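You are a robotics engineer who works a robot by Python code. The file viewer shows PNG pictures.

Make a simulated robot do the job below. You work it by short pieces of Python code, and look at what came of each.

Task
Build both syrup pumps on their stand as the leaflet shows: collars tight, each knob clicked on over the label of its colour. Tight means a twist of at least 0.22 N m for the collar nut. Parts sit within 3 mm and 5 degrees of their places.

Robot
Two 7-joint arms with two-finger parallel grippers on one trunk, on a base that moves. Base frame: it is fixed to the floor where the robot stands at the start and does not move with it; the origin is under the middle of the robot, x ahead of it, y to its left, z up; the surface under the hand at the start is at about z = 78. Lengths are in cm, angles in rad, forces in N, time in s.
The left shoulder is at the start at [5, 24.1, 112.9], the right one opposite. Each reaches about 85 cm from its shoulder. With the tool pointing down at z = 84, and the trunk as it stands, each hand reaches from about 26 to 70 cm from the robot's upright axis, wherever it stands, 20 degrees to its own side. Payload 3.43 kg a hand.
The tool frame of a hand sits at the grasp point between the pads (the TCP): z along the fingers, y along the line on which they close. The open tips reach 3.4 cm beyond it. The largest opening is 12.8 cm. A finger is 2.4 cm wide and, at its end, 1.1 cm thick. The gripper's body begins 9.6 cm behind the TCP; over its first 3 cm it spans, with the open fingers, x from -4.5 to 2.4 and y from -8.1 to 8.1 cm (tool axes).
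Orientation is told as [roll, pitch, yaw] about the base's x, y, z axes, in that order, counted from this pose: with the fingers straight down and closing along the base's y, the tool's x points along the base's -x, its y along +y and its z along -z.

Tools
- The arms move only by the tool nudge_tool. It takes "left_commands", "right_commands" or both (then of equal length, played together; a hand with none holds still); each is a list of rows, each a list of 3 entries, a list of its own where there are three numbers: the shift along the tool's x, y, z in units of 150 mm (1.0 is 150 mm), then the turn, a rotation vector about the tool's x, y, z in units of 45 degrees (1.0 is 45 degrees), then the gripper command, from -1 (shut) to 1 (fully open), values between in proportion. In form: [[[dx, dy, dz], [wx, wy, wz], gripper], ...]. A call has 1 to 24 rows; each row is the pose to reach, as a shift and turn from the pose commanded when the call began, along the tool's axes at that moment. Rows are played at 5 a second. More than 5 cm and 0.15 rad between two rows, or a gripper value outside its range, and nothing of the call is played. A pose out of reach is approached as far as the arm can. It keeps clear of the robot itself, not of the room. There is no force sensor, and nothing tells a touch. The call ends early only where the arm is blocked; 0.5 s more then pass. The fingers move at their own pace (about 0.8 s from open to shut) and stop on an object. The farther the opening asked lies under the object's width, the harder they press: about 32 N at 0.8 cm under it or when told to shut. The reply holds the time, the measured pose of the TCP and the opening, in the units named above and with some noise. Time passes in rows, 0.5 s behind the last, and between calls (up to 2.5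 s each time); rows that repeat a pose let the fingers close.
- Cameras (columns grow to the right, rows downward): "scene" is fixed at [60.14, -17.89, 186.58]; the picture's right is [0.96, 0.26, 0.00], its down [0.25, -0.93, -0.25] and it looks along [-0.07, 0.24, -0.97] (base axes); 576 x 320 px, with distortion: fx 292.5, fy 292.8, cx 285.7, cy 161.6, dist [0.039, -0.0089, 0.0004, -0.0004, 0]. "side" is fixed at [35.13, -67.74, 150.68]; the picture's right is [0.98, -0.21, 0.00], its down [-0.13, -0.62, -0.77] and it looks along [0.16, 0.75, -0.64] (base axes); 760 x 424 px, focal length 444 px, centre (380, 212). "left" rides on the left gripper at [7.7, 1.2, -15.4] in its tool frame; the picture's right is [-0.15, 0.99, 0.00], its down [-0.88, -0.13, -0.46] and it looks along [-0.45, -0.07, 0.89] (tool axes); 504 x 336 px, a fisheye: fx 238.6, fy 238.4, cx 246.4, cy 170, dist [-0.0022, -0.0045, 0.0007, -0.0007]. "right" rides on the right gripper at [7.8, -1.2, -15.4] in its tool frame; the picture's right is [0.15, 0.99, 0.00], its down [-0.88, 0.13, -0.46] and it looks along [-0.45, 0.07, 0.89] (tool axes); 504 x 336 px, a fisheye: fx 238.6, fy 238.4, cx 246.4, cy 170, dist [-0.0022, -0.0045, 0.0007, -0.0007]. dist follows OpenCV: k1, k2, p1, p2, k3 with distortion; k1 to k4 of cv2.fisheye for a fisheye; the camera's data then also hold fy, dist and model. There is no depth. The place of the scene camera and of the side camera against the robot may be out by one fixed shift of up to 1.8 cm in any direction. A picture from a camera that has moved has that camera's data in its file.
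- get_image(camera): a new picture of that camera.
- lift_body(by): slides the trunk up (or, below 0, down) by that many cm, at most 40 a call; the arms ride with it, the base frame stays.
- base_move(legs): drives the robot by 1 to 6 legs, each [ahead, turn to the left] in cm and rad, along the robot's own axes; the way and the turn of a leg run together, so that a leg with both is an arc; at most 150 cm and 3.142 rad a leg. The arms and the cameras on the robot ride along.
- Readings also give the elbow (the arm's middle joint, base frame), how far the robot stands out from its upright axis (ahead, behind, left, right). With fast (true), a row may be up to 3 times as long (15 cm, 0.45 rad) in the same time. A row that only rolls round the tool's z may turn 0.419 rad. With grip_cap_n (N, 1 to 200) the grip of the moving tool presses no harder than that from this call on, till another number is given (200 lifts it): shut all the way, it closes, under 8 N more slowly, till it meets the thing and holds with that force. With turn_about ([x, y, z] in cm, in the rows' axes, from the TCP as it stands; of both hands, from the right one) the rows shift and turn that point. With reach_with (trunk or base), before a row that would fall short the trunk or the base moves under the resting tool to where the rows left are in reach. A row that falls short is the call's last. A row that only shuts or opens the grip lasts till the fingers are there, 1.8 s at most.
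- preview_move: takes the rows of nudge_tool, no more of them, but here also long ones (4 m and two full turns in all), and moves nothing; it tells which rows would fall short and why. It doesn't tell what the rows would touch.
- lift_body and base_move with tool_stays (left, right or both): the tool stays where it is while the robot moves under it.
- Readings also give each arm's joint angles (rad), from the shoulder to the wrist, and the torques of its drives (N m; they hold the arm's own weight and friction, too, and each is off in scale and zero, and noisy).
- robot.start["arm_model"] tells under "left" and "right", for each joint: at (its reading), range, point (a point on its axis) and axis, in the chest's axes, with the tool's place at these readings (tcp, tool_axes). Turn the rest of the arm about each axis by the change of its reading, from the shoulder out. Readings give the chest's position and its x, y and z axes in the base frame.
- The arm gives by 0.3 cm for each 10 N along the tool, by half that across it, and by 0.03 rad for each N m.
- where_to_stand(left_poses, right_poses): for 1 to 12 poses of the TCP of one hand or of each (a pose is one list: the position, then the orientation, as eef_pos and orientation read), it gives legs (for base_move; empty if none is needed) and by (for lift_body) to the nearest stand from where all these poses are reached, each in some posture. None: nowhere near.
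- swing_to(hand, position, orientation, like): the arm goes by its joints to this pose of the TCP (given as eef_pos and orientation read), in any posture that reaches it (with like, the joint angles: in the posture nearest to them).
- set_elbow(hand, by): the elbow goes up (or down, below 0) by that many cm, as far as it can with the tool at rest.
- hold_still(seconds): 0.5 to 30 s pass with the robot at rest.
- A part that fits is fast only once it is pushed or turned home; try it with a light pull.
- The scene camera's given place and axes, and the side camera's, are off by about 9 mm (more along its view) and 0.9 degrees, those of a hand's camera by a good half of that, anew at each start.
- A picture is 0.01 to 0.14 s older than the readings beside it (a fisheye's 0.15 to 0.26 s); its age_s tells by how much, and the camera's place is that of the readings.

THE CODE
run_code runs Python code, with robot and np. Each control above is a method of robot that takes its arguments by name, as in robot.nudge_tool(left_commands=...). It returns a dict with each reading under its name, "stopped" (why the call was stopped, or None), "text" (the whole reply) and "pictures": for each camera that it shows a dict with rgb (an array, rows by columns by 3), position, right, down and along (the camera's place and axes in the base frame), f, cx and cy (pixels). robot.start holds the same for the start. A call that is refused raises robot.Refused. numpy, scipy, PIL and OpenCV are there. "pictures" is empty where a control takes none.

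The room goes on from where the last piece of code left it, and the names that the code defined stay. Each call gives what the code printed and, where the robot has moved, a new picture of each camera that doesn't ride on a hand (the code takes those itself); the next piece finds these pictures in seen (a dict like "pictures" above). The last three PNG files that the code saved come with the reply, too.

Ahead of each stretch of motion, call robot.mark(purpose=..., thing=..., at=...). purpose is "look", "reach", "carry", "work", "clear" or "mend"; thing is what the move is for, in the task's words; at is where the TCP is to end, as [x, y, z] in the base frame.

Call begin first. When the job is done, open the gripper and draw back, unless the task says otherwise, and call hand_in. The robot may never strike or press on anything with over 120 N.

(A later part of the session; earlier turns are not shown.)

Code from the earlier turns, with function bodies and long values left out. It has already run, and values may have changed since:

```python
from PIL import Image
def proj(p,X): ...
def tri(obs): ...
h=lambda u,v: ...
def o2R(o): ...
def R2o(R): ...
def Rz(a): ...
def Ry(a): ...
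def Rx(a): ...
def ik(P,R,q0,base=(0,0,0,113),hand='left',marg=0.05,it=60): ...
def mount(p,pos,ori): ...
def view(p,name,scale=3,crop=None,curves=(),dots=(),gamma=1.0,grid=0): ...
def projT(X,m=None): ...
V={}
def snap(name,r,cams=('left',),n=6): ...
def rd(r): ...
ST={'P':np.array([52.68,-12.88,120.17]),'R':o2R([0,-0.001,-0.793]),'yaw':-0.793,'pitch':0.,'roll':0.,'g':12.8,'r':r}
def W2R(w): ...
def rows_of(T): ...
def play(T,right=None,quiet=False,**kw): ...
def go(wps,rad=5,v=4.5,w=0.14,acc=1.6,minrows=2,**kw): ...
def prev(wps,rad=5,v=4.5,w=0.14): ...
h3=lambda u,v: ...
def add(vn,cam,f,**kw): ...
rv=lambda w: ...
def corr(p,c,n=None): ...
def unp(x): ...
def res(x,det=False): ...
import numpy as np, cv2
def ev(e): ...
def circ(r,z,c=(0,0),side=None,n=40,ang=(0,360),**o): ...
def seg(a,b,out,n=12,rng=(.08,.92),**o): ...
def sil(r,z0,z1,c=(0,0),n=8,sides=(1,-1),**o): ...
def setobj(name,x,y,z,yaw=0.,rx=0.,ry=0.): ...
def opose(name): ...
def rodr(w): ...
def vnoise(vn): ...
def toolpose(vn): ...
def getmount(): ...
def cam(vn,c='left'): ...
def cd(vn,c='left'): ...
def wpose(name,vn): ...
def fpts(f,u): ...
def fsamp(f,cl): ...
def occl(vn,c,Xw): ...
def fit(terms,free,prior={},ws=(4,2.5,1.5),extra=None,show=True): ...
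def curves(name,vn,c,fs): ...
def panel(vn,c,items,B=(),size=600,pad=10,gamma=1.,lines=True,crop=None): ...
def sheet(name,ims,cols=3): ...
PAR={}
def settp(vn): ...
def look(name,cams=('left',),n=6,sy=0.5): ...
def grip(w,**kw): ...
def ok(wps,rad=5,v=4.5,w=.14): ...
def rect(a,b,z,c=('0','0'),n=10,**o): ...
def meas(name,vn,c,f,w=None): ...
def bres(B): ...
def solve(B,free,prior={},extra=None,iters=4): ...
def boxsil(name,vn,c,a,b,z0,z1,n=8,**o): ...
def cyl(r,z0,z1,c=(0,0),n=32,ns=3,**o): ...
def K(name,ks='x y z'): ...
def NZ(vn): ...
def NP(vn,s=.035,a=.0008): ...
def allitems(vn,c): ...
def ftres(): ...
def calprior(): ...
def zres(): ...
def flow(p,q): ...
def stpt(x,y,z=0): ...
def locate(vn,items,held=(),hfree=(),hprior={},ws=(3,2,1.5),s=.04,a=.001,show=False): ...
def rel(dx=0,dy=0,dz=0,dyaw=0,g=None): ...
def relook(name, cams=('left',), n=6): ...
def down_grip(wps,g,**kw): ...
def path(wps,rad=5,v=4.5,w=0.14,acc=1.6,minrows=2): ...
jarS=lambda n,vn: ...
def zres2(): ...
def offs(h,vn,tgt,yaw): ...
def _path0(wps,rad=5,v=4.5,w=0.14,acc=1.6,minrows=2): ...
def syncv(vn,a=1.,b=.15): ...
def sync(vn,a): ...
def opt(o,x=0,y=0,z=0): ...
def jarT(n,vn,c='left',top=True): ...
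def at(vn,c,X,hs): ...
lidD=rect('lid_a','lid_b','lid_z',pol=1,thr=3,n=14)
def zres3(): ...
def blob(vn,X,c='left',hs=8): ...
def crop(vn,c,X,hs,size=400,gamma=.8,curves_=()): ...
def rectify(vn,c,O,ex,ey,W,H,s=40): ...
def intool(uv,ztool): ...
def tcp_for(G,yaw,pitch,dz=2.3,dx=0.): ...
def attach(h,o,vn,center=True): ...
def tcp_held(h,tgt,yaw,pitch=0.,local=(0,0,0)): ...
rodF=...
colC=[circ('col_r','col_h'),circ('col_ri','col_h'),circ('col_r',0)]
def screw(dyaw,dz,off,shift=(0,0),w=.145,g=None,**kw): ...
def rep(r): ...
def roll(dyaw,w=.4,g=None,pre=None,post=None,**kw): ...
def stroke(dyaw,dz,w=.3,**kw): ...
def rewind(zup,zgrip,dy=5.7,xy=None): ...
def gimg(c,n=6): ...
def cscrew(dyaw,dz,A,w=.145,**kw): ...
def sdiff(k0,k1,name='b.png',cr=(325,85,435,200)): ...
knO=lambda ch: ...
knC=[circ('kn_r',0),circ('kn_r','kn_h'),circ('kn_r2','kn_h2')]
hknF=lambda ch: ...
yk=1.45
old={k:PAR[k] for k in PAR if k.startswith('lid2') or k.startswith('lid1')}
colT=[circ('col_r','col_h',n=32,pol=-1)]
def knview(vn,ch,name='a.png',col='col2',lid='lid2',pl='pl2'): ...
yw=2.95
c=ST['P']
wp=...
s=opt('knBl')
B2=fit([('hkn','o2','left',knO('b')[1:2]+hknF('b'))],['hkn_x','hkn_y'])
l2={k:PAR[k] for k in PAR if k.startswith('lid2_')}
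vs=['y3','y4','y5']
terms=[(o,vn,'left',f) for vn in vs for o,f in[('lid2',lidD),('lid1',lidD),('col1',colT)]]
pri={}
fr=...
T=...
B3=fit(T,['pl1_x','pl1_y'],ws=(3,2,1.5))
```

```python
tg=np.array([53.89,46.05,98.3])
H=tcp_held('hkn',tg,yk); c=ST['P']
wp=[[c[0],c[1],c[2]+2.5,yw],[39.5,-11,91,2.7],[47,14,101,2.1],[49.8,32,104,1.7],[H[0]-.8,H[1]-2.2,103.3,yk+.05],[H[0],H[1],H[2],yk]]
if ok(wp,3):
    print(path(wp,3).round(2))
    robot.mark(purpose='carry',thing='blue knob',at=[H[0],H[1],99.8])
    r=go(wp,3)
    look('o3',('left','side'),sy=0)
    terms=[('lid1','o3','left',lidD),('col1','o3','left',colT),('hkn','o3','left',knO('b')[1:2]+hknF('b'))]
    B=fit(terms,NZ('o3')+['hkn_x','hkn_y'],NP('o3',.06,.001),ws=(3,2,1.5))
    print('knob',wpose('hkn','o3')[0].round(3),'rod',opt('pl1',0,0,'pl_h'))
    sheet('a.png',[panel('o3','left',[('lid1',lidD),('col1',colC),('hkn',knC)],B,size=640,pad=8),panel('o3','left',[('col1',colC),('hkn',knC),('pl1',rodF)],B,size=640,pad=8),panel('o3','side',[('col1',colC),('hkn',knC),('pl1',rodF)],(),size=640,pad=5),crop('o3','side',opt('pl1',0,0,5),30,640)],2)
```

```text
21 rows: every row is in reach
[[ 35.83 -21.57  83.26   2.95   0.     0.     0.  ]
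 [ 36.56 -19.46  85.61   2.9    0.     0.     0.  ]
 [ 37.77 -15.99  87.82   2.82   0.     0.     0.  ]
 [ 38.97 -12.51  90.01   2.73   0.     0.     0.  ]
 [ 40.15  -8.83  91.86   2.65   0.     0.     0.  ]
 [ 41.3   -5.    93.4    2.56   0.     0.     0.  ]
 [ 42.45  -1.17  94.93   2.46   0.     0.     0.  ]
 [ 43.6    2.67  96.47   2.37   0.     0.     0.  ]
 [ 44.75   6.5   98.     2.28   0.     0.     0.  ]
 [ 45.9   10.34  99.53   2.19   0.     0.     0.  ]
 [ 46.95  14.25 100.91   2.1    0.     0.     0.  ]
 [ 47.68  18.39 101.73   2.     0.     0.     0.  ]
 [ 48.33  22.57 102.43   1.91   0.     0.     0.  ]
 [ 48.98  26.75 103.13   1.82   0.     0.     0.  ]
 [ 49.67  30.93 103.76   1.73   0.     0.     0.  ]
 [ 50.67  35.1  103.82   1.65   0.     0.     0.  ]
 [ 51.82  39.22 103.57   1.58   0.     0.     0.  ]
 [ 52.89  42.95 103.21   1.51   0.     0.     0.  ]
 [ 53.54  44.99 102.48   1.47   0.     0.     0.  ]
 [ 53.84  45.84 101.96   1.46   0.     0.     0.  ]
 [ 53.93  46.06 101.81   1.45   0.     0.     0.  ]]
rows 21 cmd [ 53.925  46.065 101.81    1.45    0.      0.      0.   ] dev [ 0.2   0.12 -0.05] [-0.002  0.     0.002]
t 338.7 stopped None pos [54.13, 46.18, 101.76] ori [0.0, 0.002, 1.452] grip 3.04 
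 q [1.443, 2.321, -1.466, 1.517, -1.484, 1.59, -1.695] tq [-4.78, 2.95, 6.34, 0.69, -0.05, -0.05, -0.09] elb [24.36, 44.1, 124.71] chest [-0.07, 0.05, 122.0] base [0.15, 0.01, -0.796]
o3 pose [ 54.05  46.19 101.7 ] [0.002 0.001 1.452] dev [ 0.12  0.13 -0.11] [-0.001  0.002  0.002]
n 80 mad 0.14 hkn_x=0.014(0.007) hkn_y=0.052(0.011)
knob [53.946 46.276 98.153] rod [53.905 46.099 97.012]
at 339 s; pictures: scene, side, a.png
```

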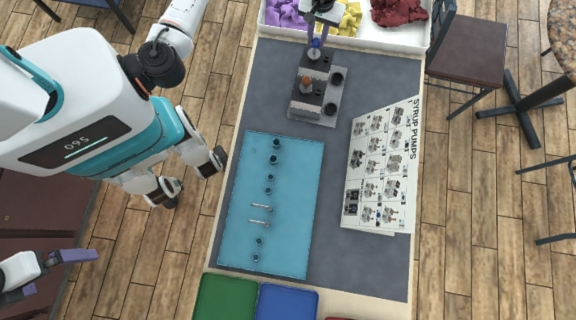

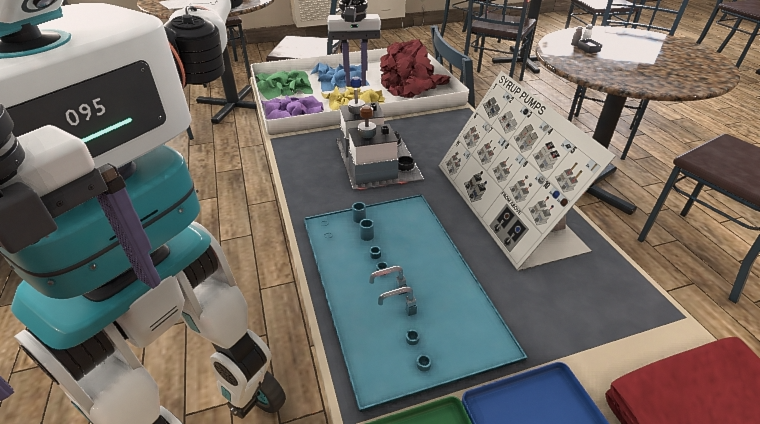

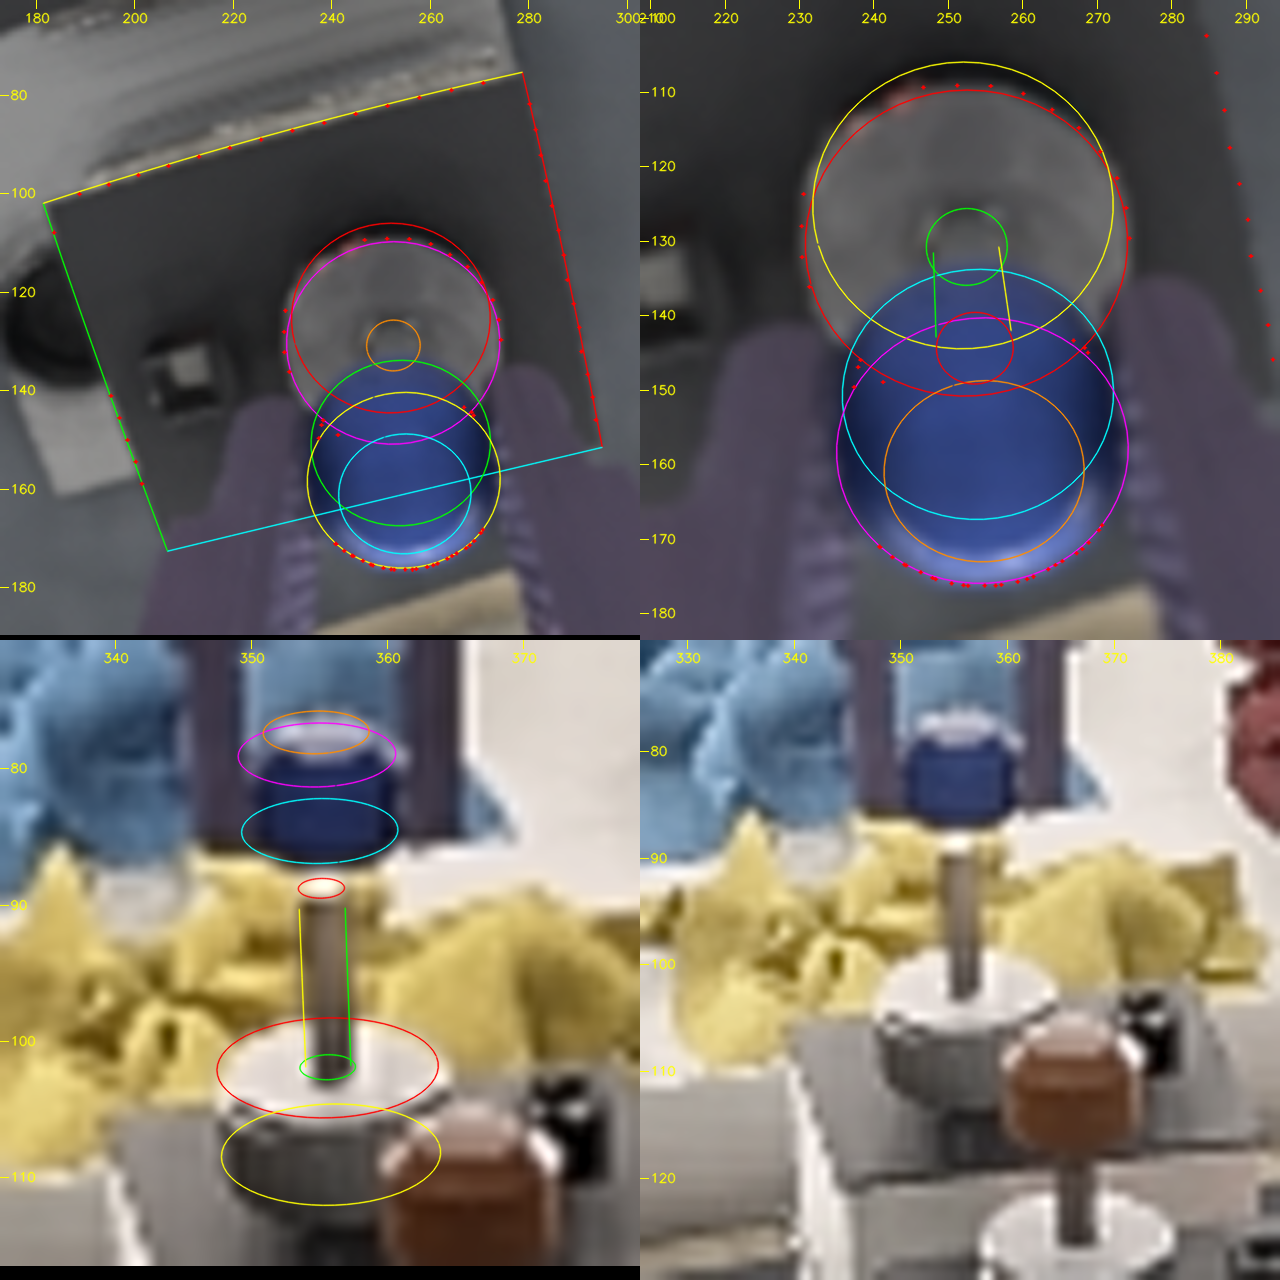

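```python
r=go([rel(-.07,-.17,-.8),rel(-.07,-.17,-1.65)],rad=.3,v=.8)
look('o4',('left','side'),sy=0)
knview('o4','b',col='col1',lid='lid1',pl='pl1')
```

```text
rows 6 cmd [ 53.855  45.895 100.16    1.45    0.      0.      0.   ] dev [-0.11  0.19 -0.13] [-0.002  0.     0.002]
t 340.1 stopped None pos [53.75, 46.08, 100.03] ori [0.0, 0.002, 1.452] grip 3.04 
 q [1.457, 2.328, -1.518, 1.536, -1.491, 1.546, -1.686] tq [-3.82, 1.78, 6.43, 0.39, -0.05, -0.06, -0.13] elb [24.01, 44.0, 124.44] chest [-0.07, 0.05, 122.0] base [0.15, 0.01, -0.796]
o4 pose [ 53.83  46.11 100.02] [0.002 0.001 1.452] dev [-0.02  0.21 -0.14] [-0.001  0.002  0.002]
locate o4 n 57 mad 0.18 noise [ 0.009 -0.063  0.022 -0.    -0.    -0.   ] {'hkn_x': 0.002, 'hkn_y': 0.037}
knob [53.8   46.046 96.527]
at 340 s; pictures: scene, side, a.png
```

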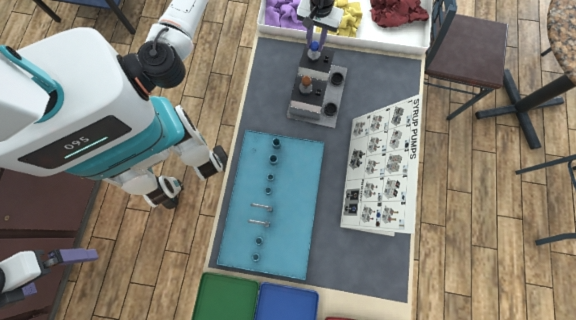

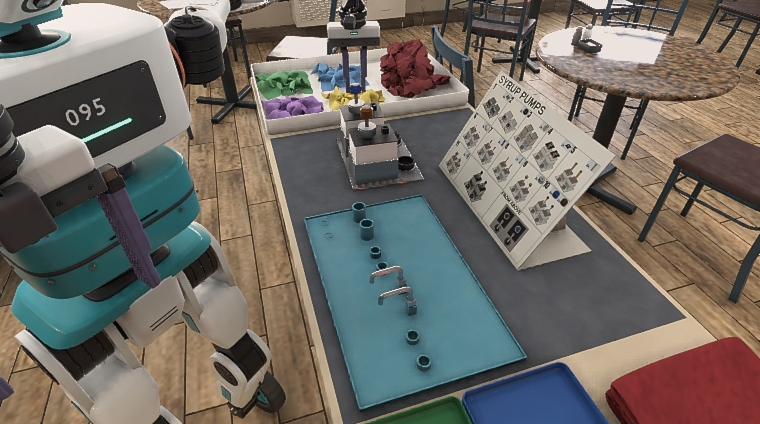

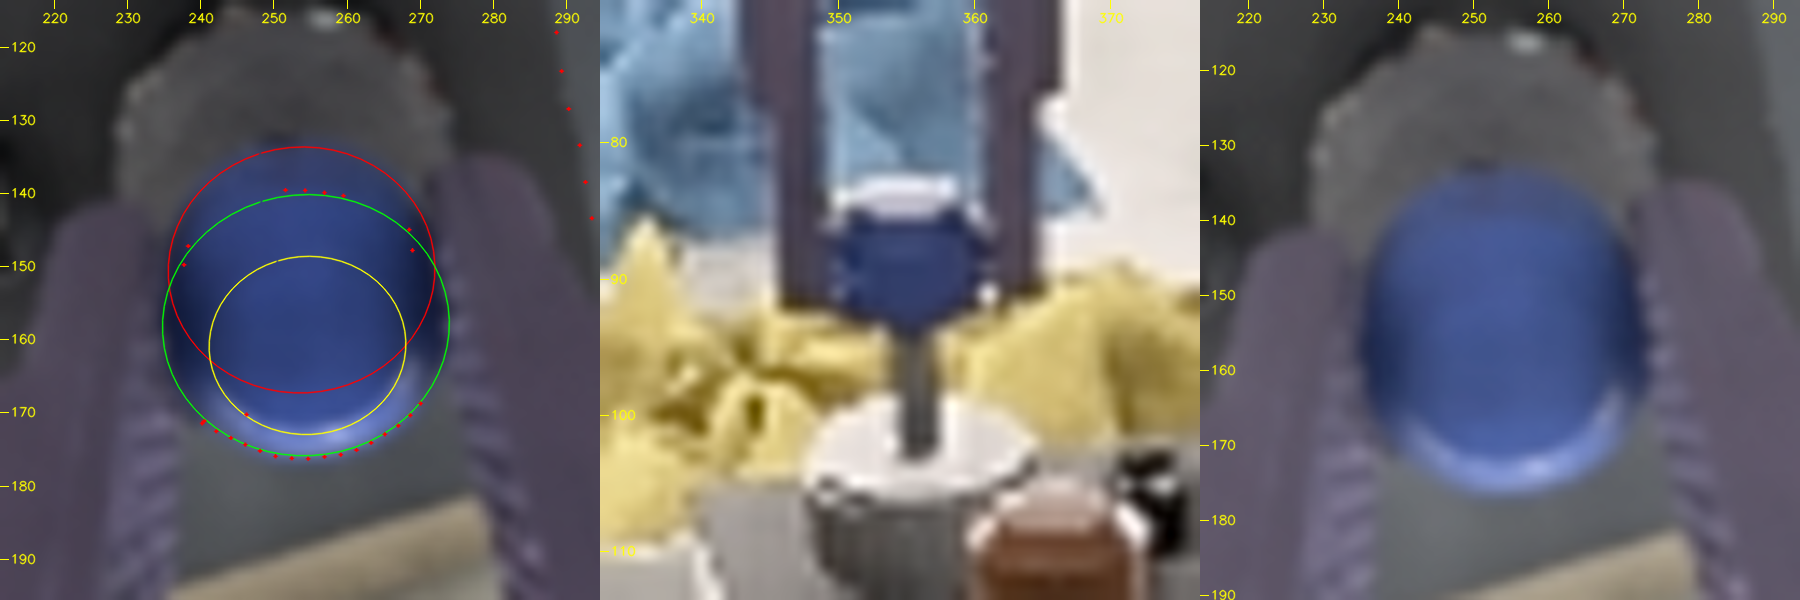

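```python
robot.mark(purpose='work',thing='blue knob: press it on until it clicks',at=[53.9,45.95,99.8])
r=go([rel(.05,.04,-1.45)],v=.4)
look('o5',('left','side'),sy=0)
knview('o5','b',col='col1',lid='lid1',pl='pl1')
robot.mark(purpose='work',thing='blue knob: check the click with a light pull',at=[53.9,45.95,101.7])
r=go([[ST['P'][0],ST['P'][1],101.72]],v=.9)
look('o6',('left','side'),sy=0)
knview('o6','b','c.png',col='col1',lid='lid1',pl='pl1')
sheet('b.png',[crop(k,'side',opt('pl1',0,0,7.5),22,600) for k in('o3','o5','o6')],3)
```

```text
rows 7 cmd [53.905 45.935 98.71   1.45   0.     0.     0.   ] dev [-0.03 -0.06  1.19] [ 0.    -0.006  0.005]
t 341.5 stopped None pos [53.88, 45.87, 99.9] ori [-0.006, -0.001, 1.455] grip 3.04 
 q [1.461, 2.327, -1.532, 1.534, -1.494, 1.527, -1.686] tq [-4.12, 1.01, -1.88, 1.38, 0.0, -0.02, -0.06] elb [23.95, 44.02, 124.25] chest [-0.23, -0.3, 122.03] base [0.15, 0.01, -0.796]
o5 pose [53.85 45.89 99.81] [-0.007 -0.002  1.455] dev [-0.05 -0.04  1.1 ] [ 0.002 -0.007  0.005]
locate o5 n 55 mad 0.23 noise [ 0.013  0.063 -0.006  0.001  0.    -0.   ] {'hkn_x': 0.018, 'hkn_y': 0.042}
knob [53.849 45.985 96.296]
rows 7 cmd [ 53.905  45.935 101.72    1.45    0.      0.      0.   ] dev [ 0.08  0.11 -0.15] [-0.003  0.     0.001]
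t 343.0 stopped None pos [53.99, 46.04, 101.57] ori [0.0, 0.003, 1.451] grip 3.04 
 q [1.443, 2.325, -1.466, 1.525, -1.482, 1.588, -1.689] tq [-4.85, 2.47, 6.95, 0.73, -0.1, 0.09, -0.09] elb [23.67, 44.05, 124.72] chest [0.07, -0.05, 121.95] base [0.15, 0.01, -0.796]
o6 pose [ 53.9   46.12 101.56] [0.002 0.002 1.453] dev [-0.01  0.18 -0.16] [-0.002  0.002  0.003]
locate o6 n 56 mad 0.28 noise [ 0.032 -0.057 -0.058 -0.    -0.    -0.   ] {'hkn_x': 0.027, 'hkn_y': 0.063}
knob [53.861 46.083 97.993]
at 343 s; pictures: scene, side, a.png, c.png, b.png
```

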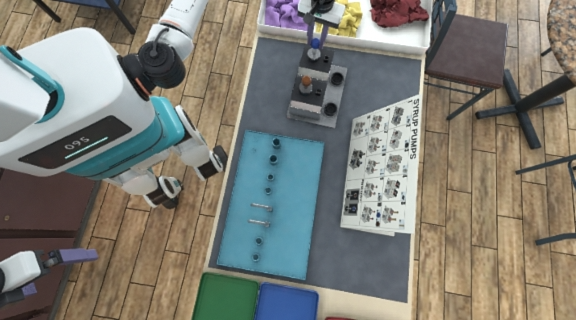

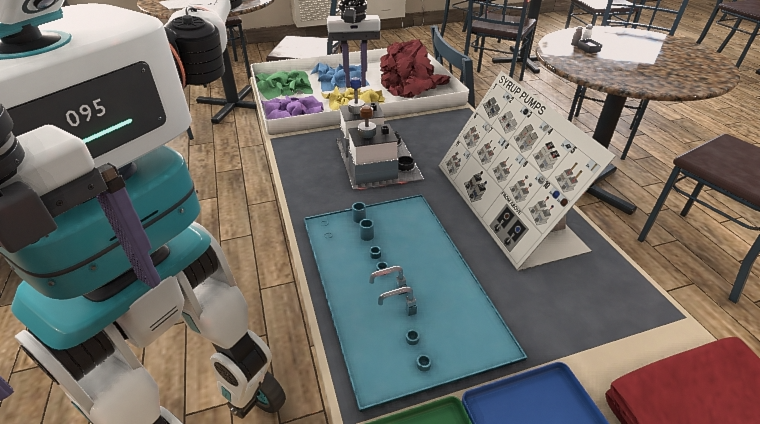

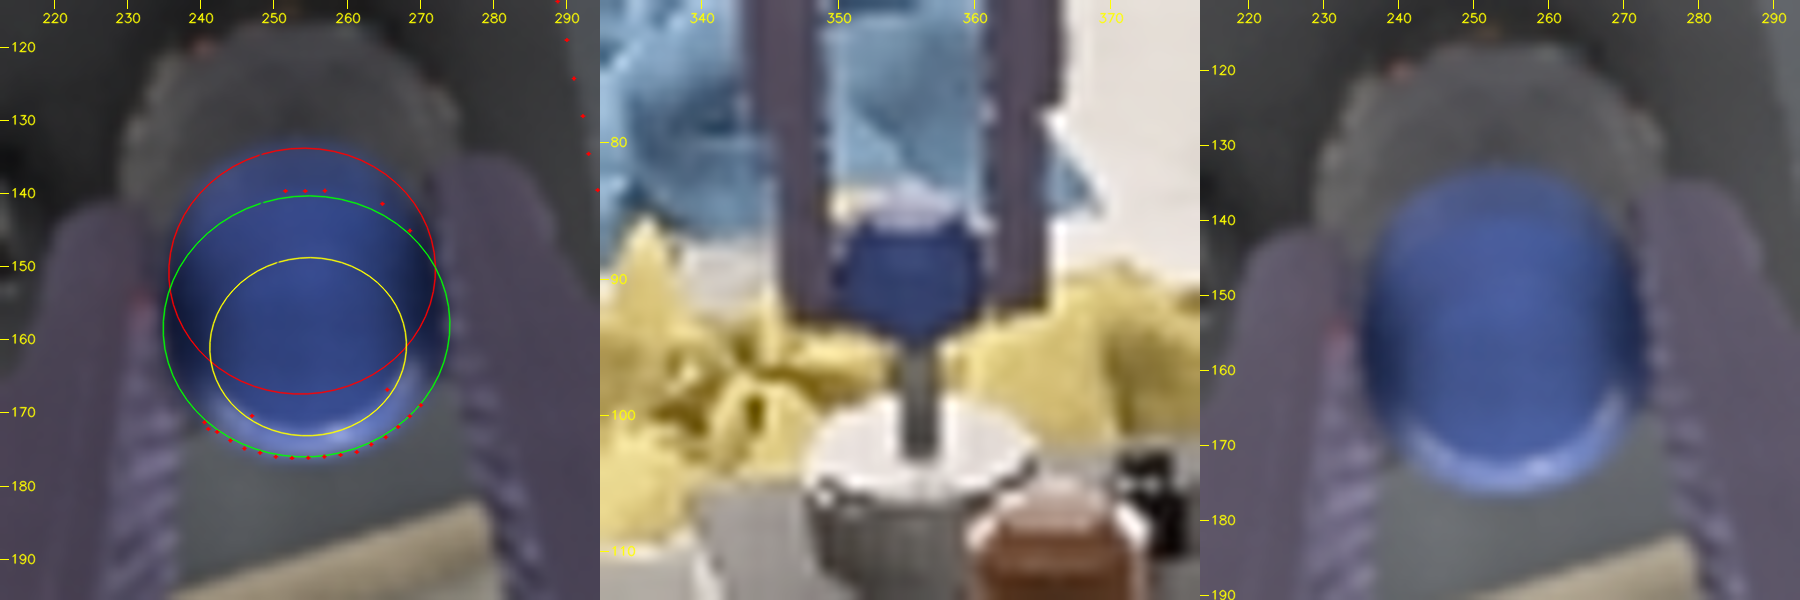

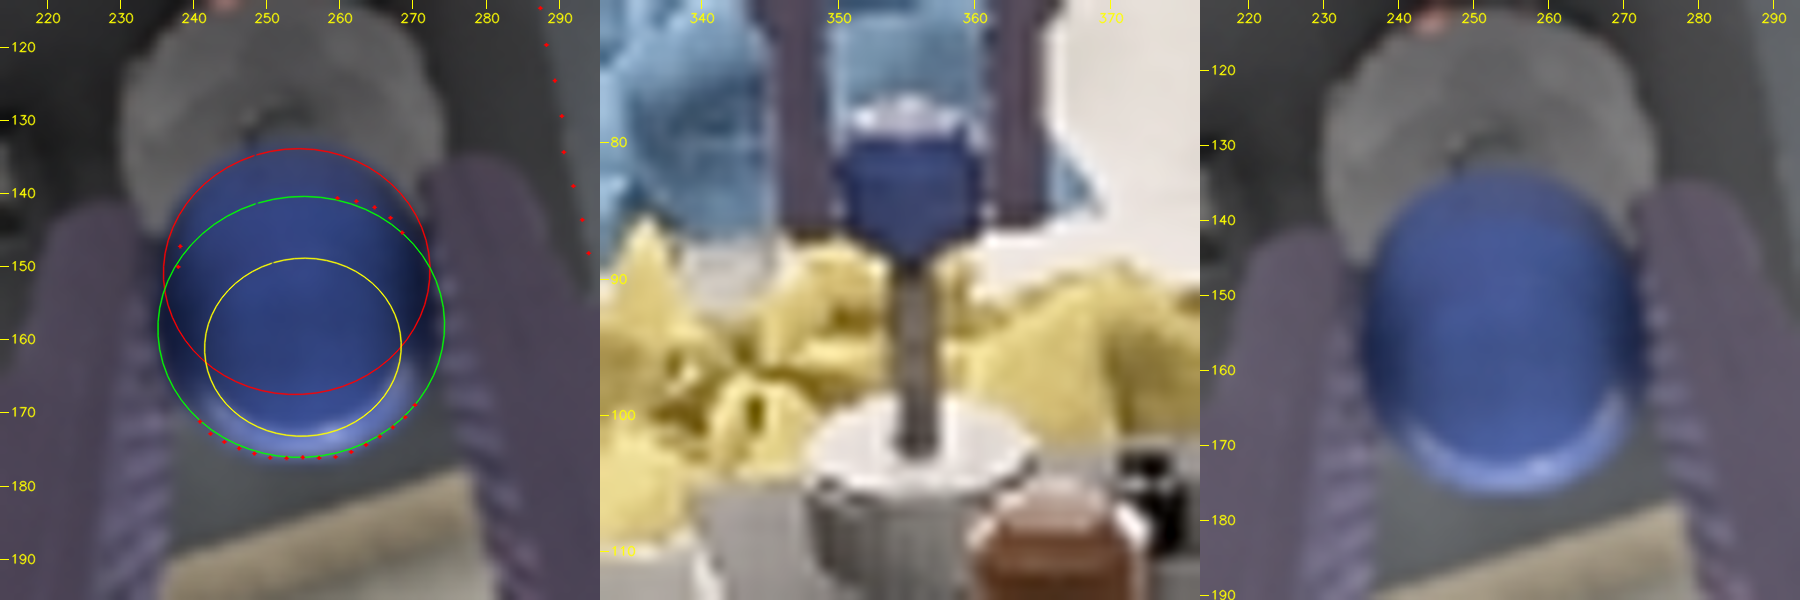

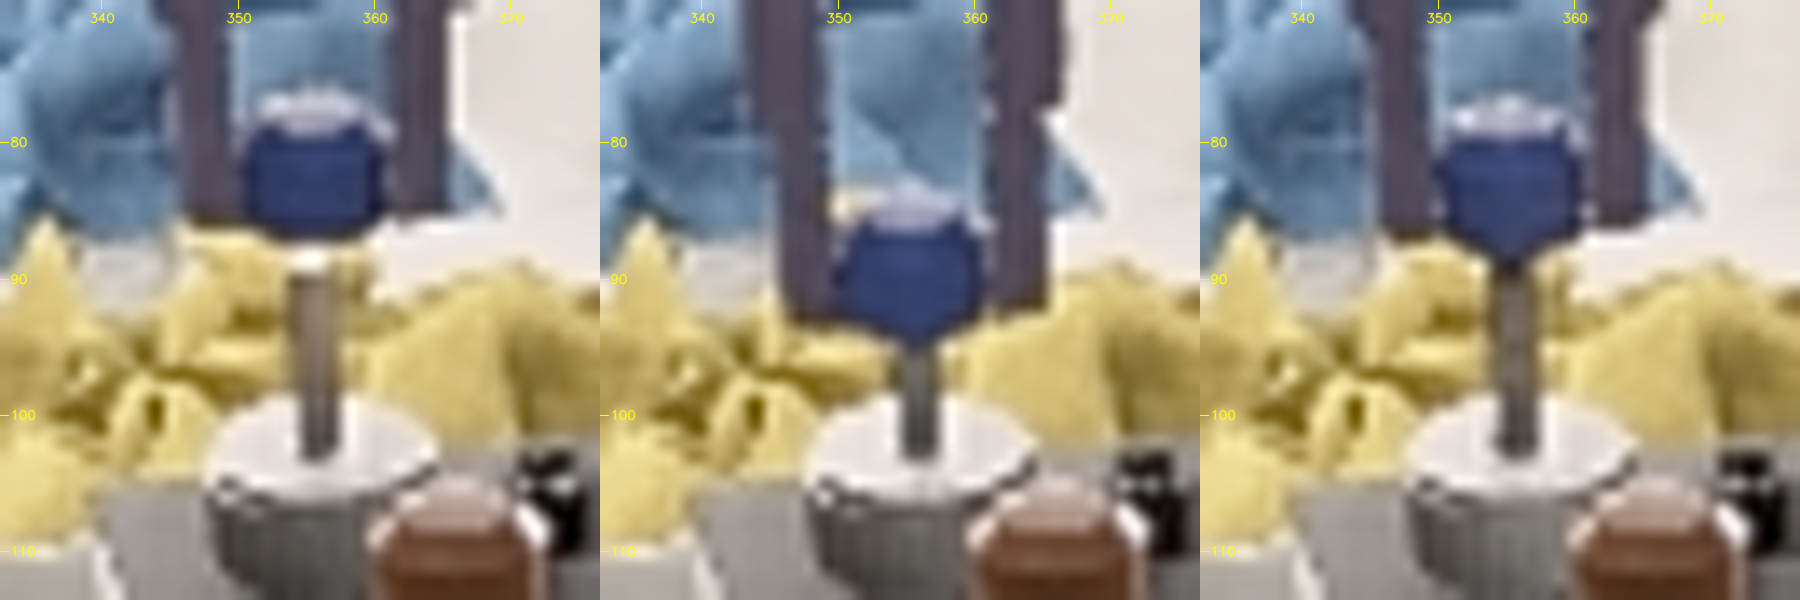

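```python
X=np.array([49.5,-13,83.5]); L=[]
for vn in V:
    if 'left' not in V[vn] or 'TP' not in V[vn]: continue
    p=cd(vn,'left'); uv=proj(p,X)[0]; d=np.linalg.norm(p['position']-X)
    if 30<uv[0]<470 and 5<uv[1]<230 and d<42 and (X-p['position'])@p['along']>0:
        print(vn,uv.round(0),round(d,1),p['position'].round(0)); L.append((vn,d))
ims=[crop(vn,'left',X,int(238*8.5/d),600) for vn,d in L]
sheet('a.png',ims[:6],3)
if len(ims)>6: sheet('b.png',ims[6:12],3)
sheet('c.png',[crop('o3','side',X,32,800),crop('o1','scene',X,22,800)],2)
```

```text
c1 [206. 192.] 31.2 [ 42. -29. 109.]
d1 [ 87. 118.] 25.7 [ 51. -29. 103.]
d2 [ 58. 132.] 21.9 [ 51. -29.  99.]
j1 [256. 211.] 33.2 [ 69. -12. 110.]
l1 [437. 226.] 36.9 [ 69.  12. 102.]
m2 [65. 29.] 20.2 [54. -0. 98.]
e1 [320.  42.] 28.6 [ 48.  -4. 111.]
e2 [324.  40.] 26.5 [ 48.  -5. 109.]
u1 [371. 120.] 28.2 [ 57.   0. 107.]
u2 [386. 130.] 25.4 [ 57.   0. 104.]
v1 [331. 130.] 26.0 [ 58.  -5. 107.]
v2 [342. 138.] 23.4 [ 58.  -5. 104.]
y1 [443. 206.] 31.7 [ 44.  13. 100.]
y2 [452. 215.] 30.6 [44. 13. 99.]
o1 [85. 43.] 20.2 [ 43. -24.  99.]
o2 [63. 47.] 18.2 [ 43. -24.  97.]
at 343 s; pictures: a.png, b.png, c.png
```

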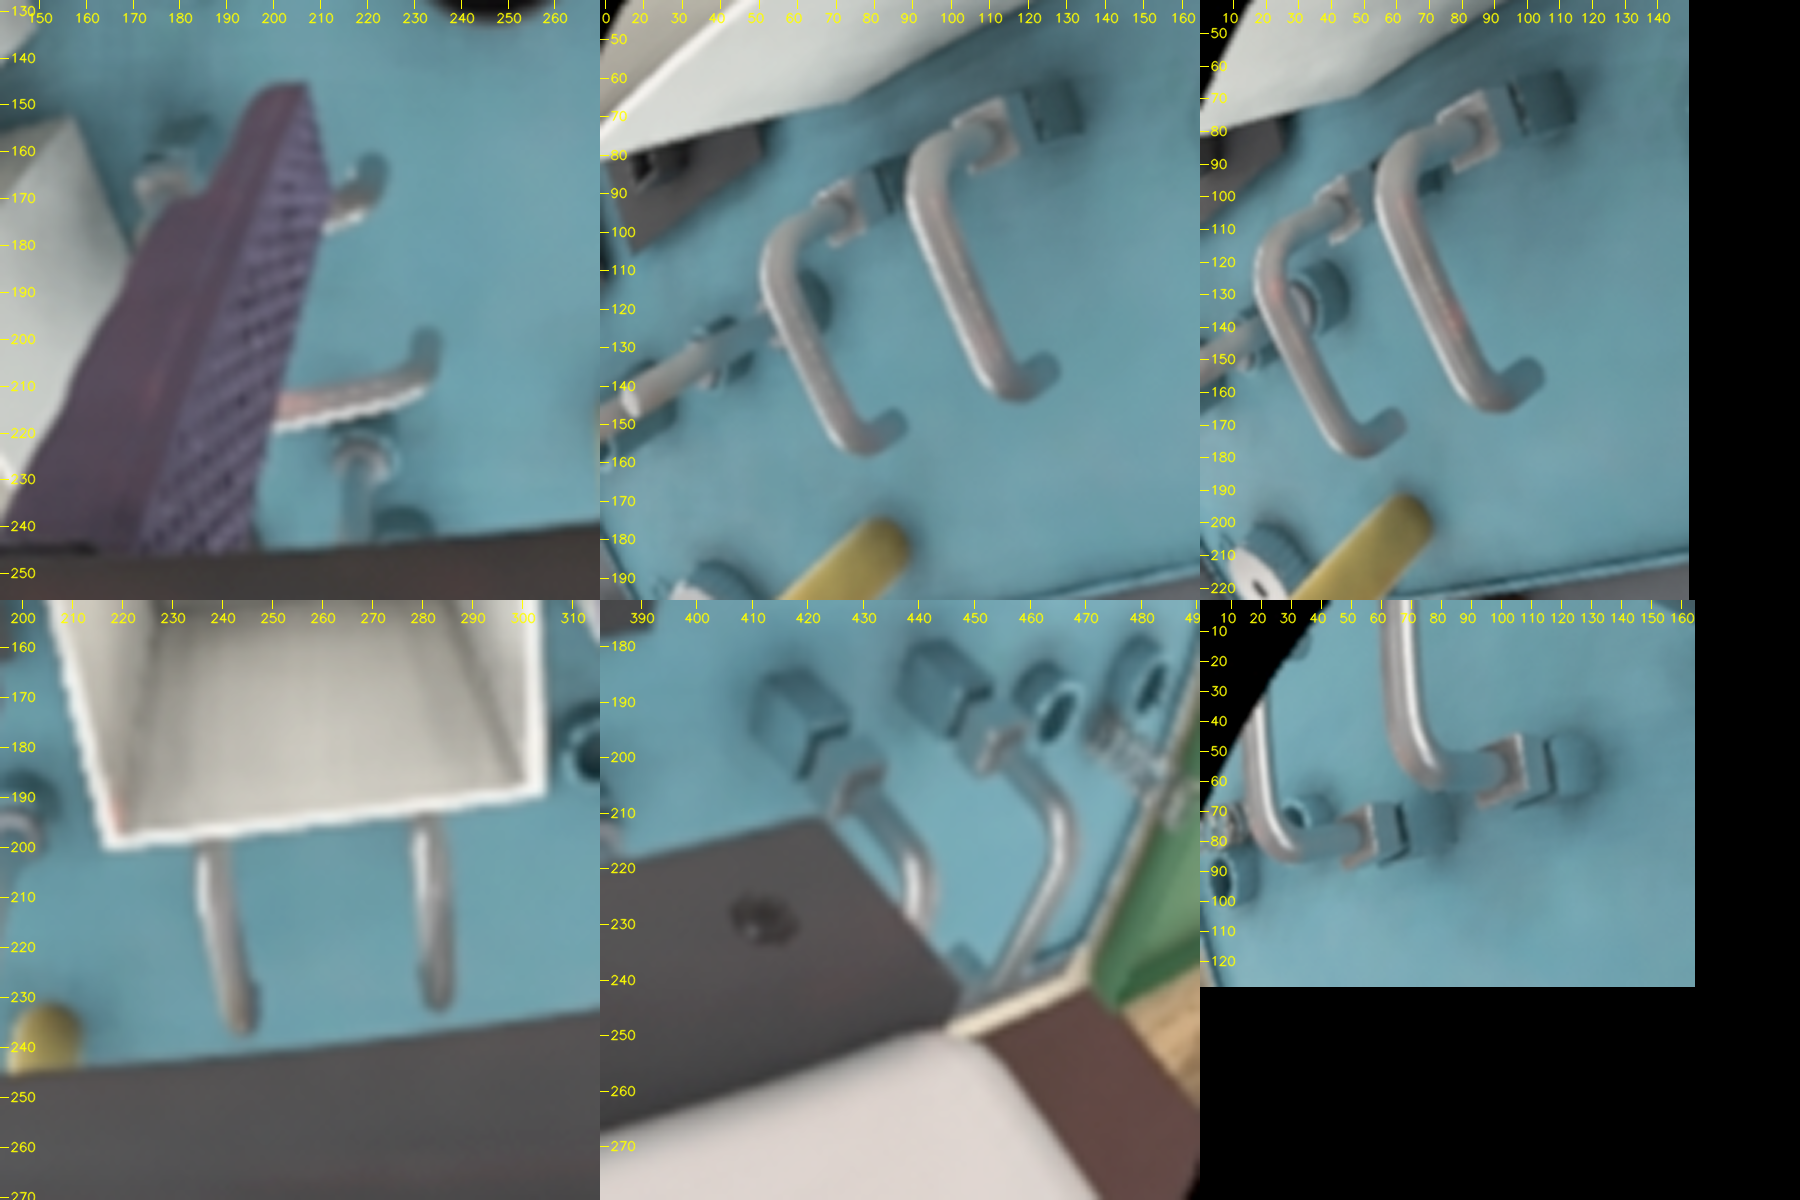

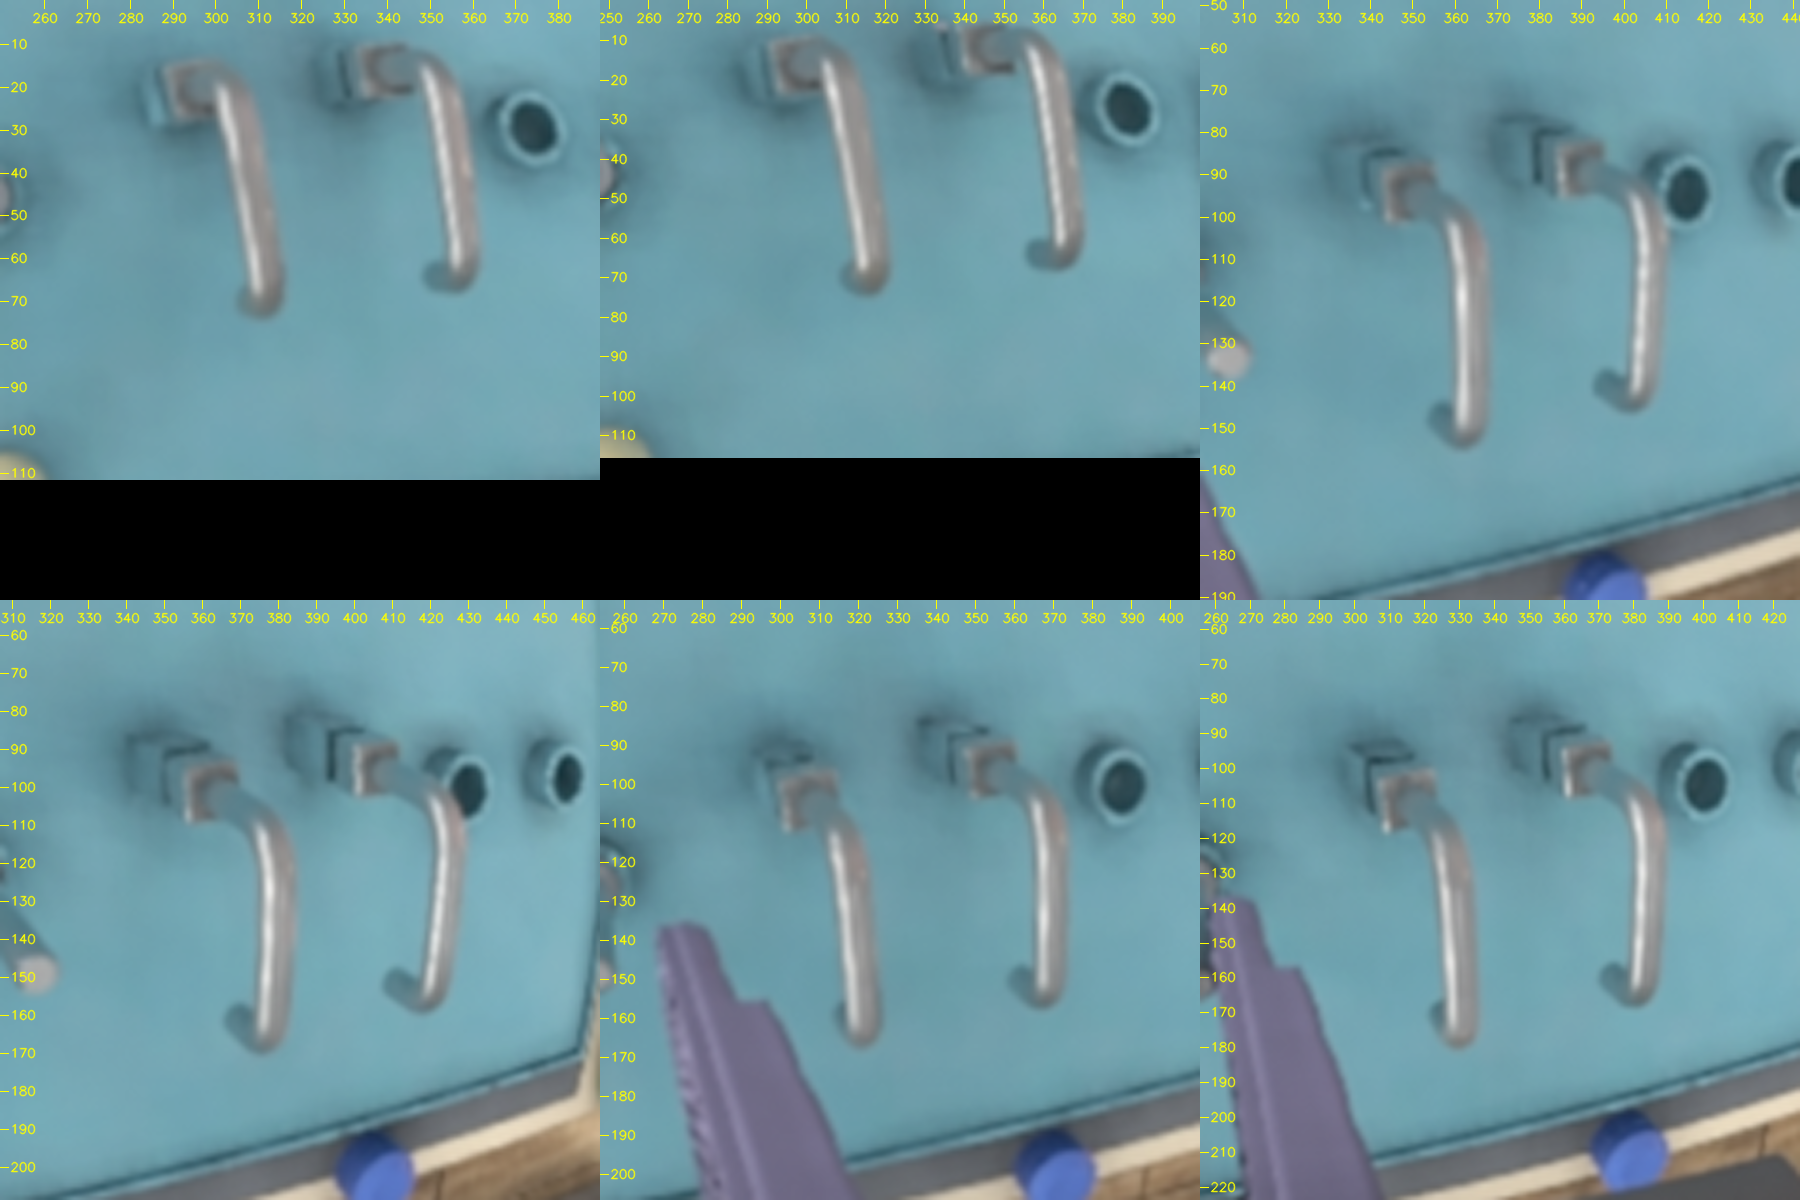

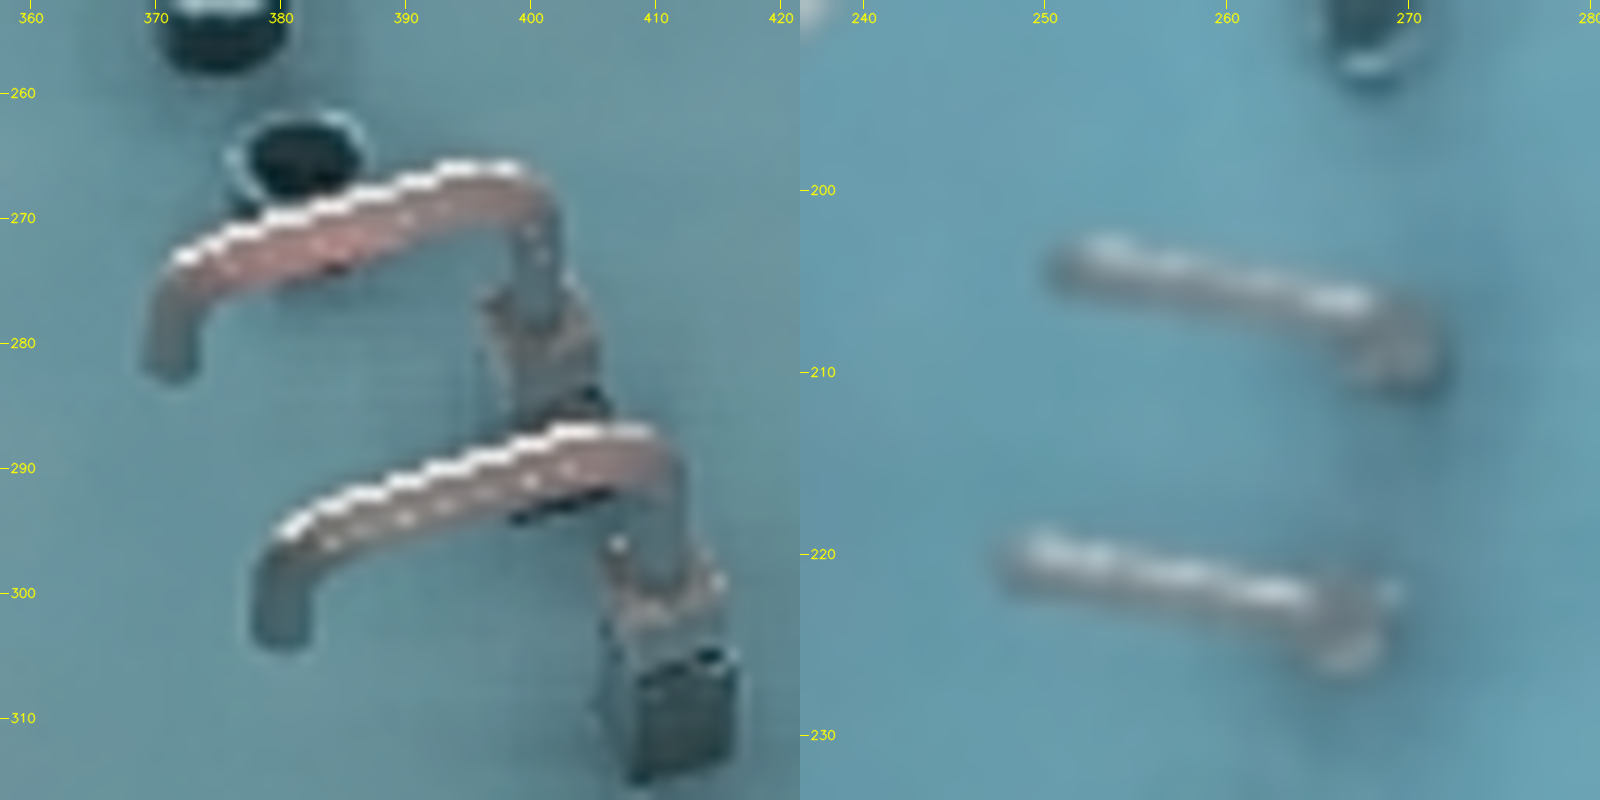

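```python
XA,e=tri([(cd('u2'),(361.5,101)),(cd('d2'),(42,104)),(cd('m2'),(100,56)),(cd('o3','side'),(400.5,277.5)),(cd('l1'),(454.5,199))]); print(XA,e)
XB,e=tri([(cd('u2'),(405.7,95)),(cd('d2'),(84,80)),(cd('m2'),(53,78)),(cd('o3','side'),(410.5,299)),(cd('l1'),(429,205.5))]); print(XB,e)
ims=[]
for vn in ['o1','o2','d2','m2','v2','u2','l1','y2']:
    p=cd(vn); d=np.linalg.norm(p['position']-XA); ims.append(crop(vn,'left',XA-[0,0,.6],int(238*2.6/d),480))
sheet('a.png',ims,4)
ims=[]
for vn in ['d1','d2','m2','v2','u2','l1','y2']:
    p=cd(vn); d=np.linalg.norm(p['position']-XB); ims.append(crop(vn,'left',XB-[0,0,.6],int(238*2.6/d),480))
ims.append(crop('o3','side',XB-[0,0,.6],14,480))
sheet('b.png',ims,4)
```

```text
[ 52.735 -11.371  83.219] [array([10.3, -2.5]), array([-3.8, -4.1]), array([-12.8,   8.3]), array([ 3. , -0.3]), array([-18. ,   7.6])]
[ 52.438 -15.399  81.517] [array([-10.3,   2. ]), array([-2.9,  5.8]), array([10.6, -7.6]), array([-3.4, -0.2]), array([18.2, -7.1])]
at 343 s; pictures: a.png, b.png
```

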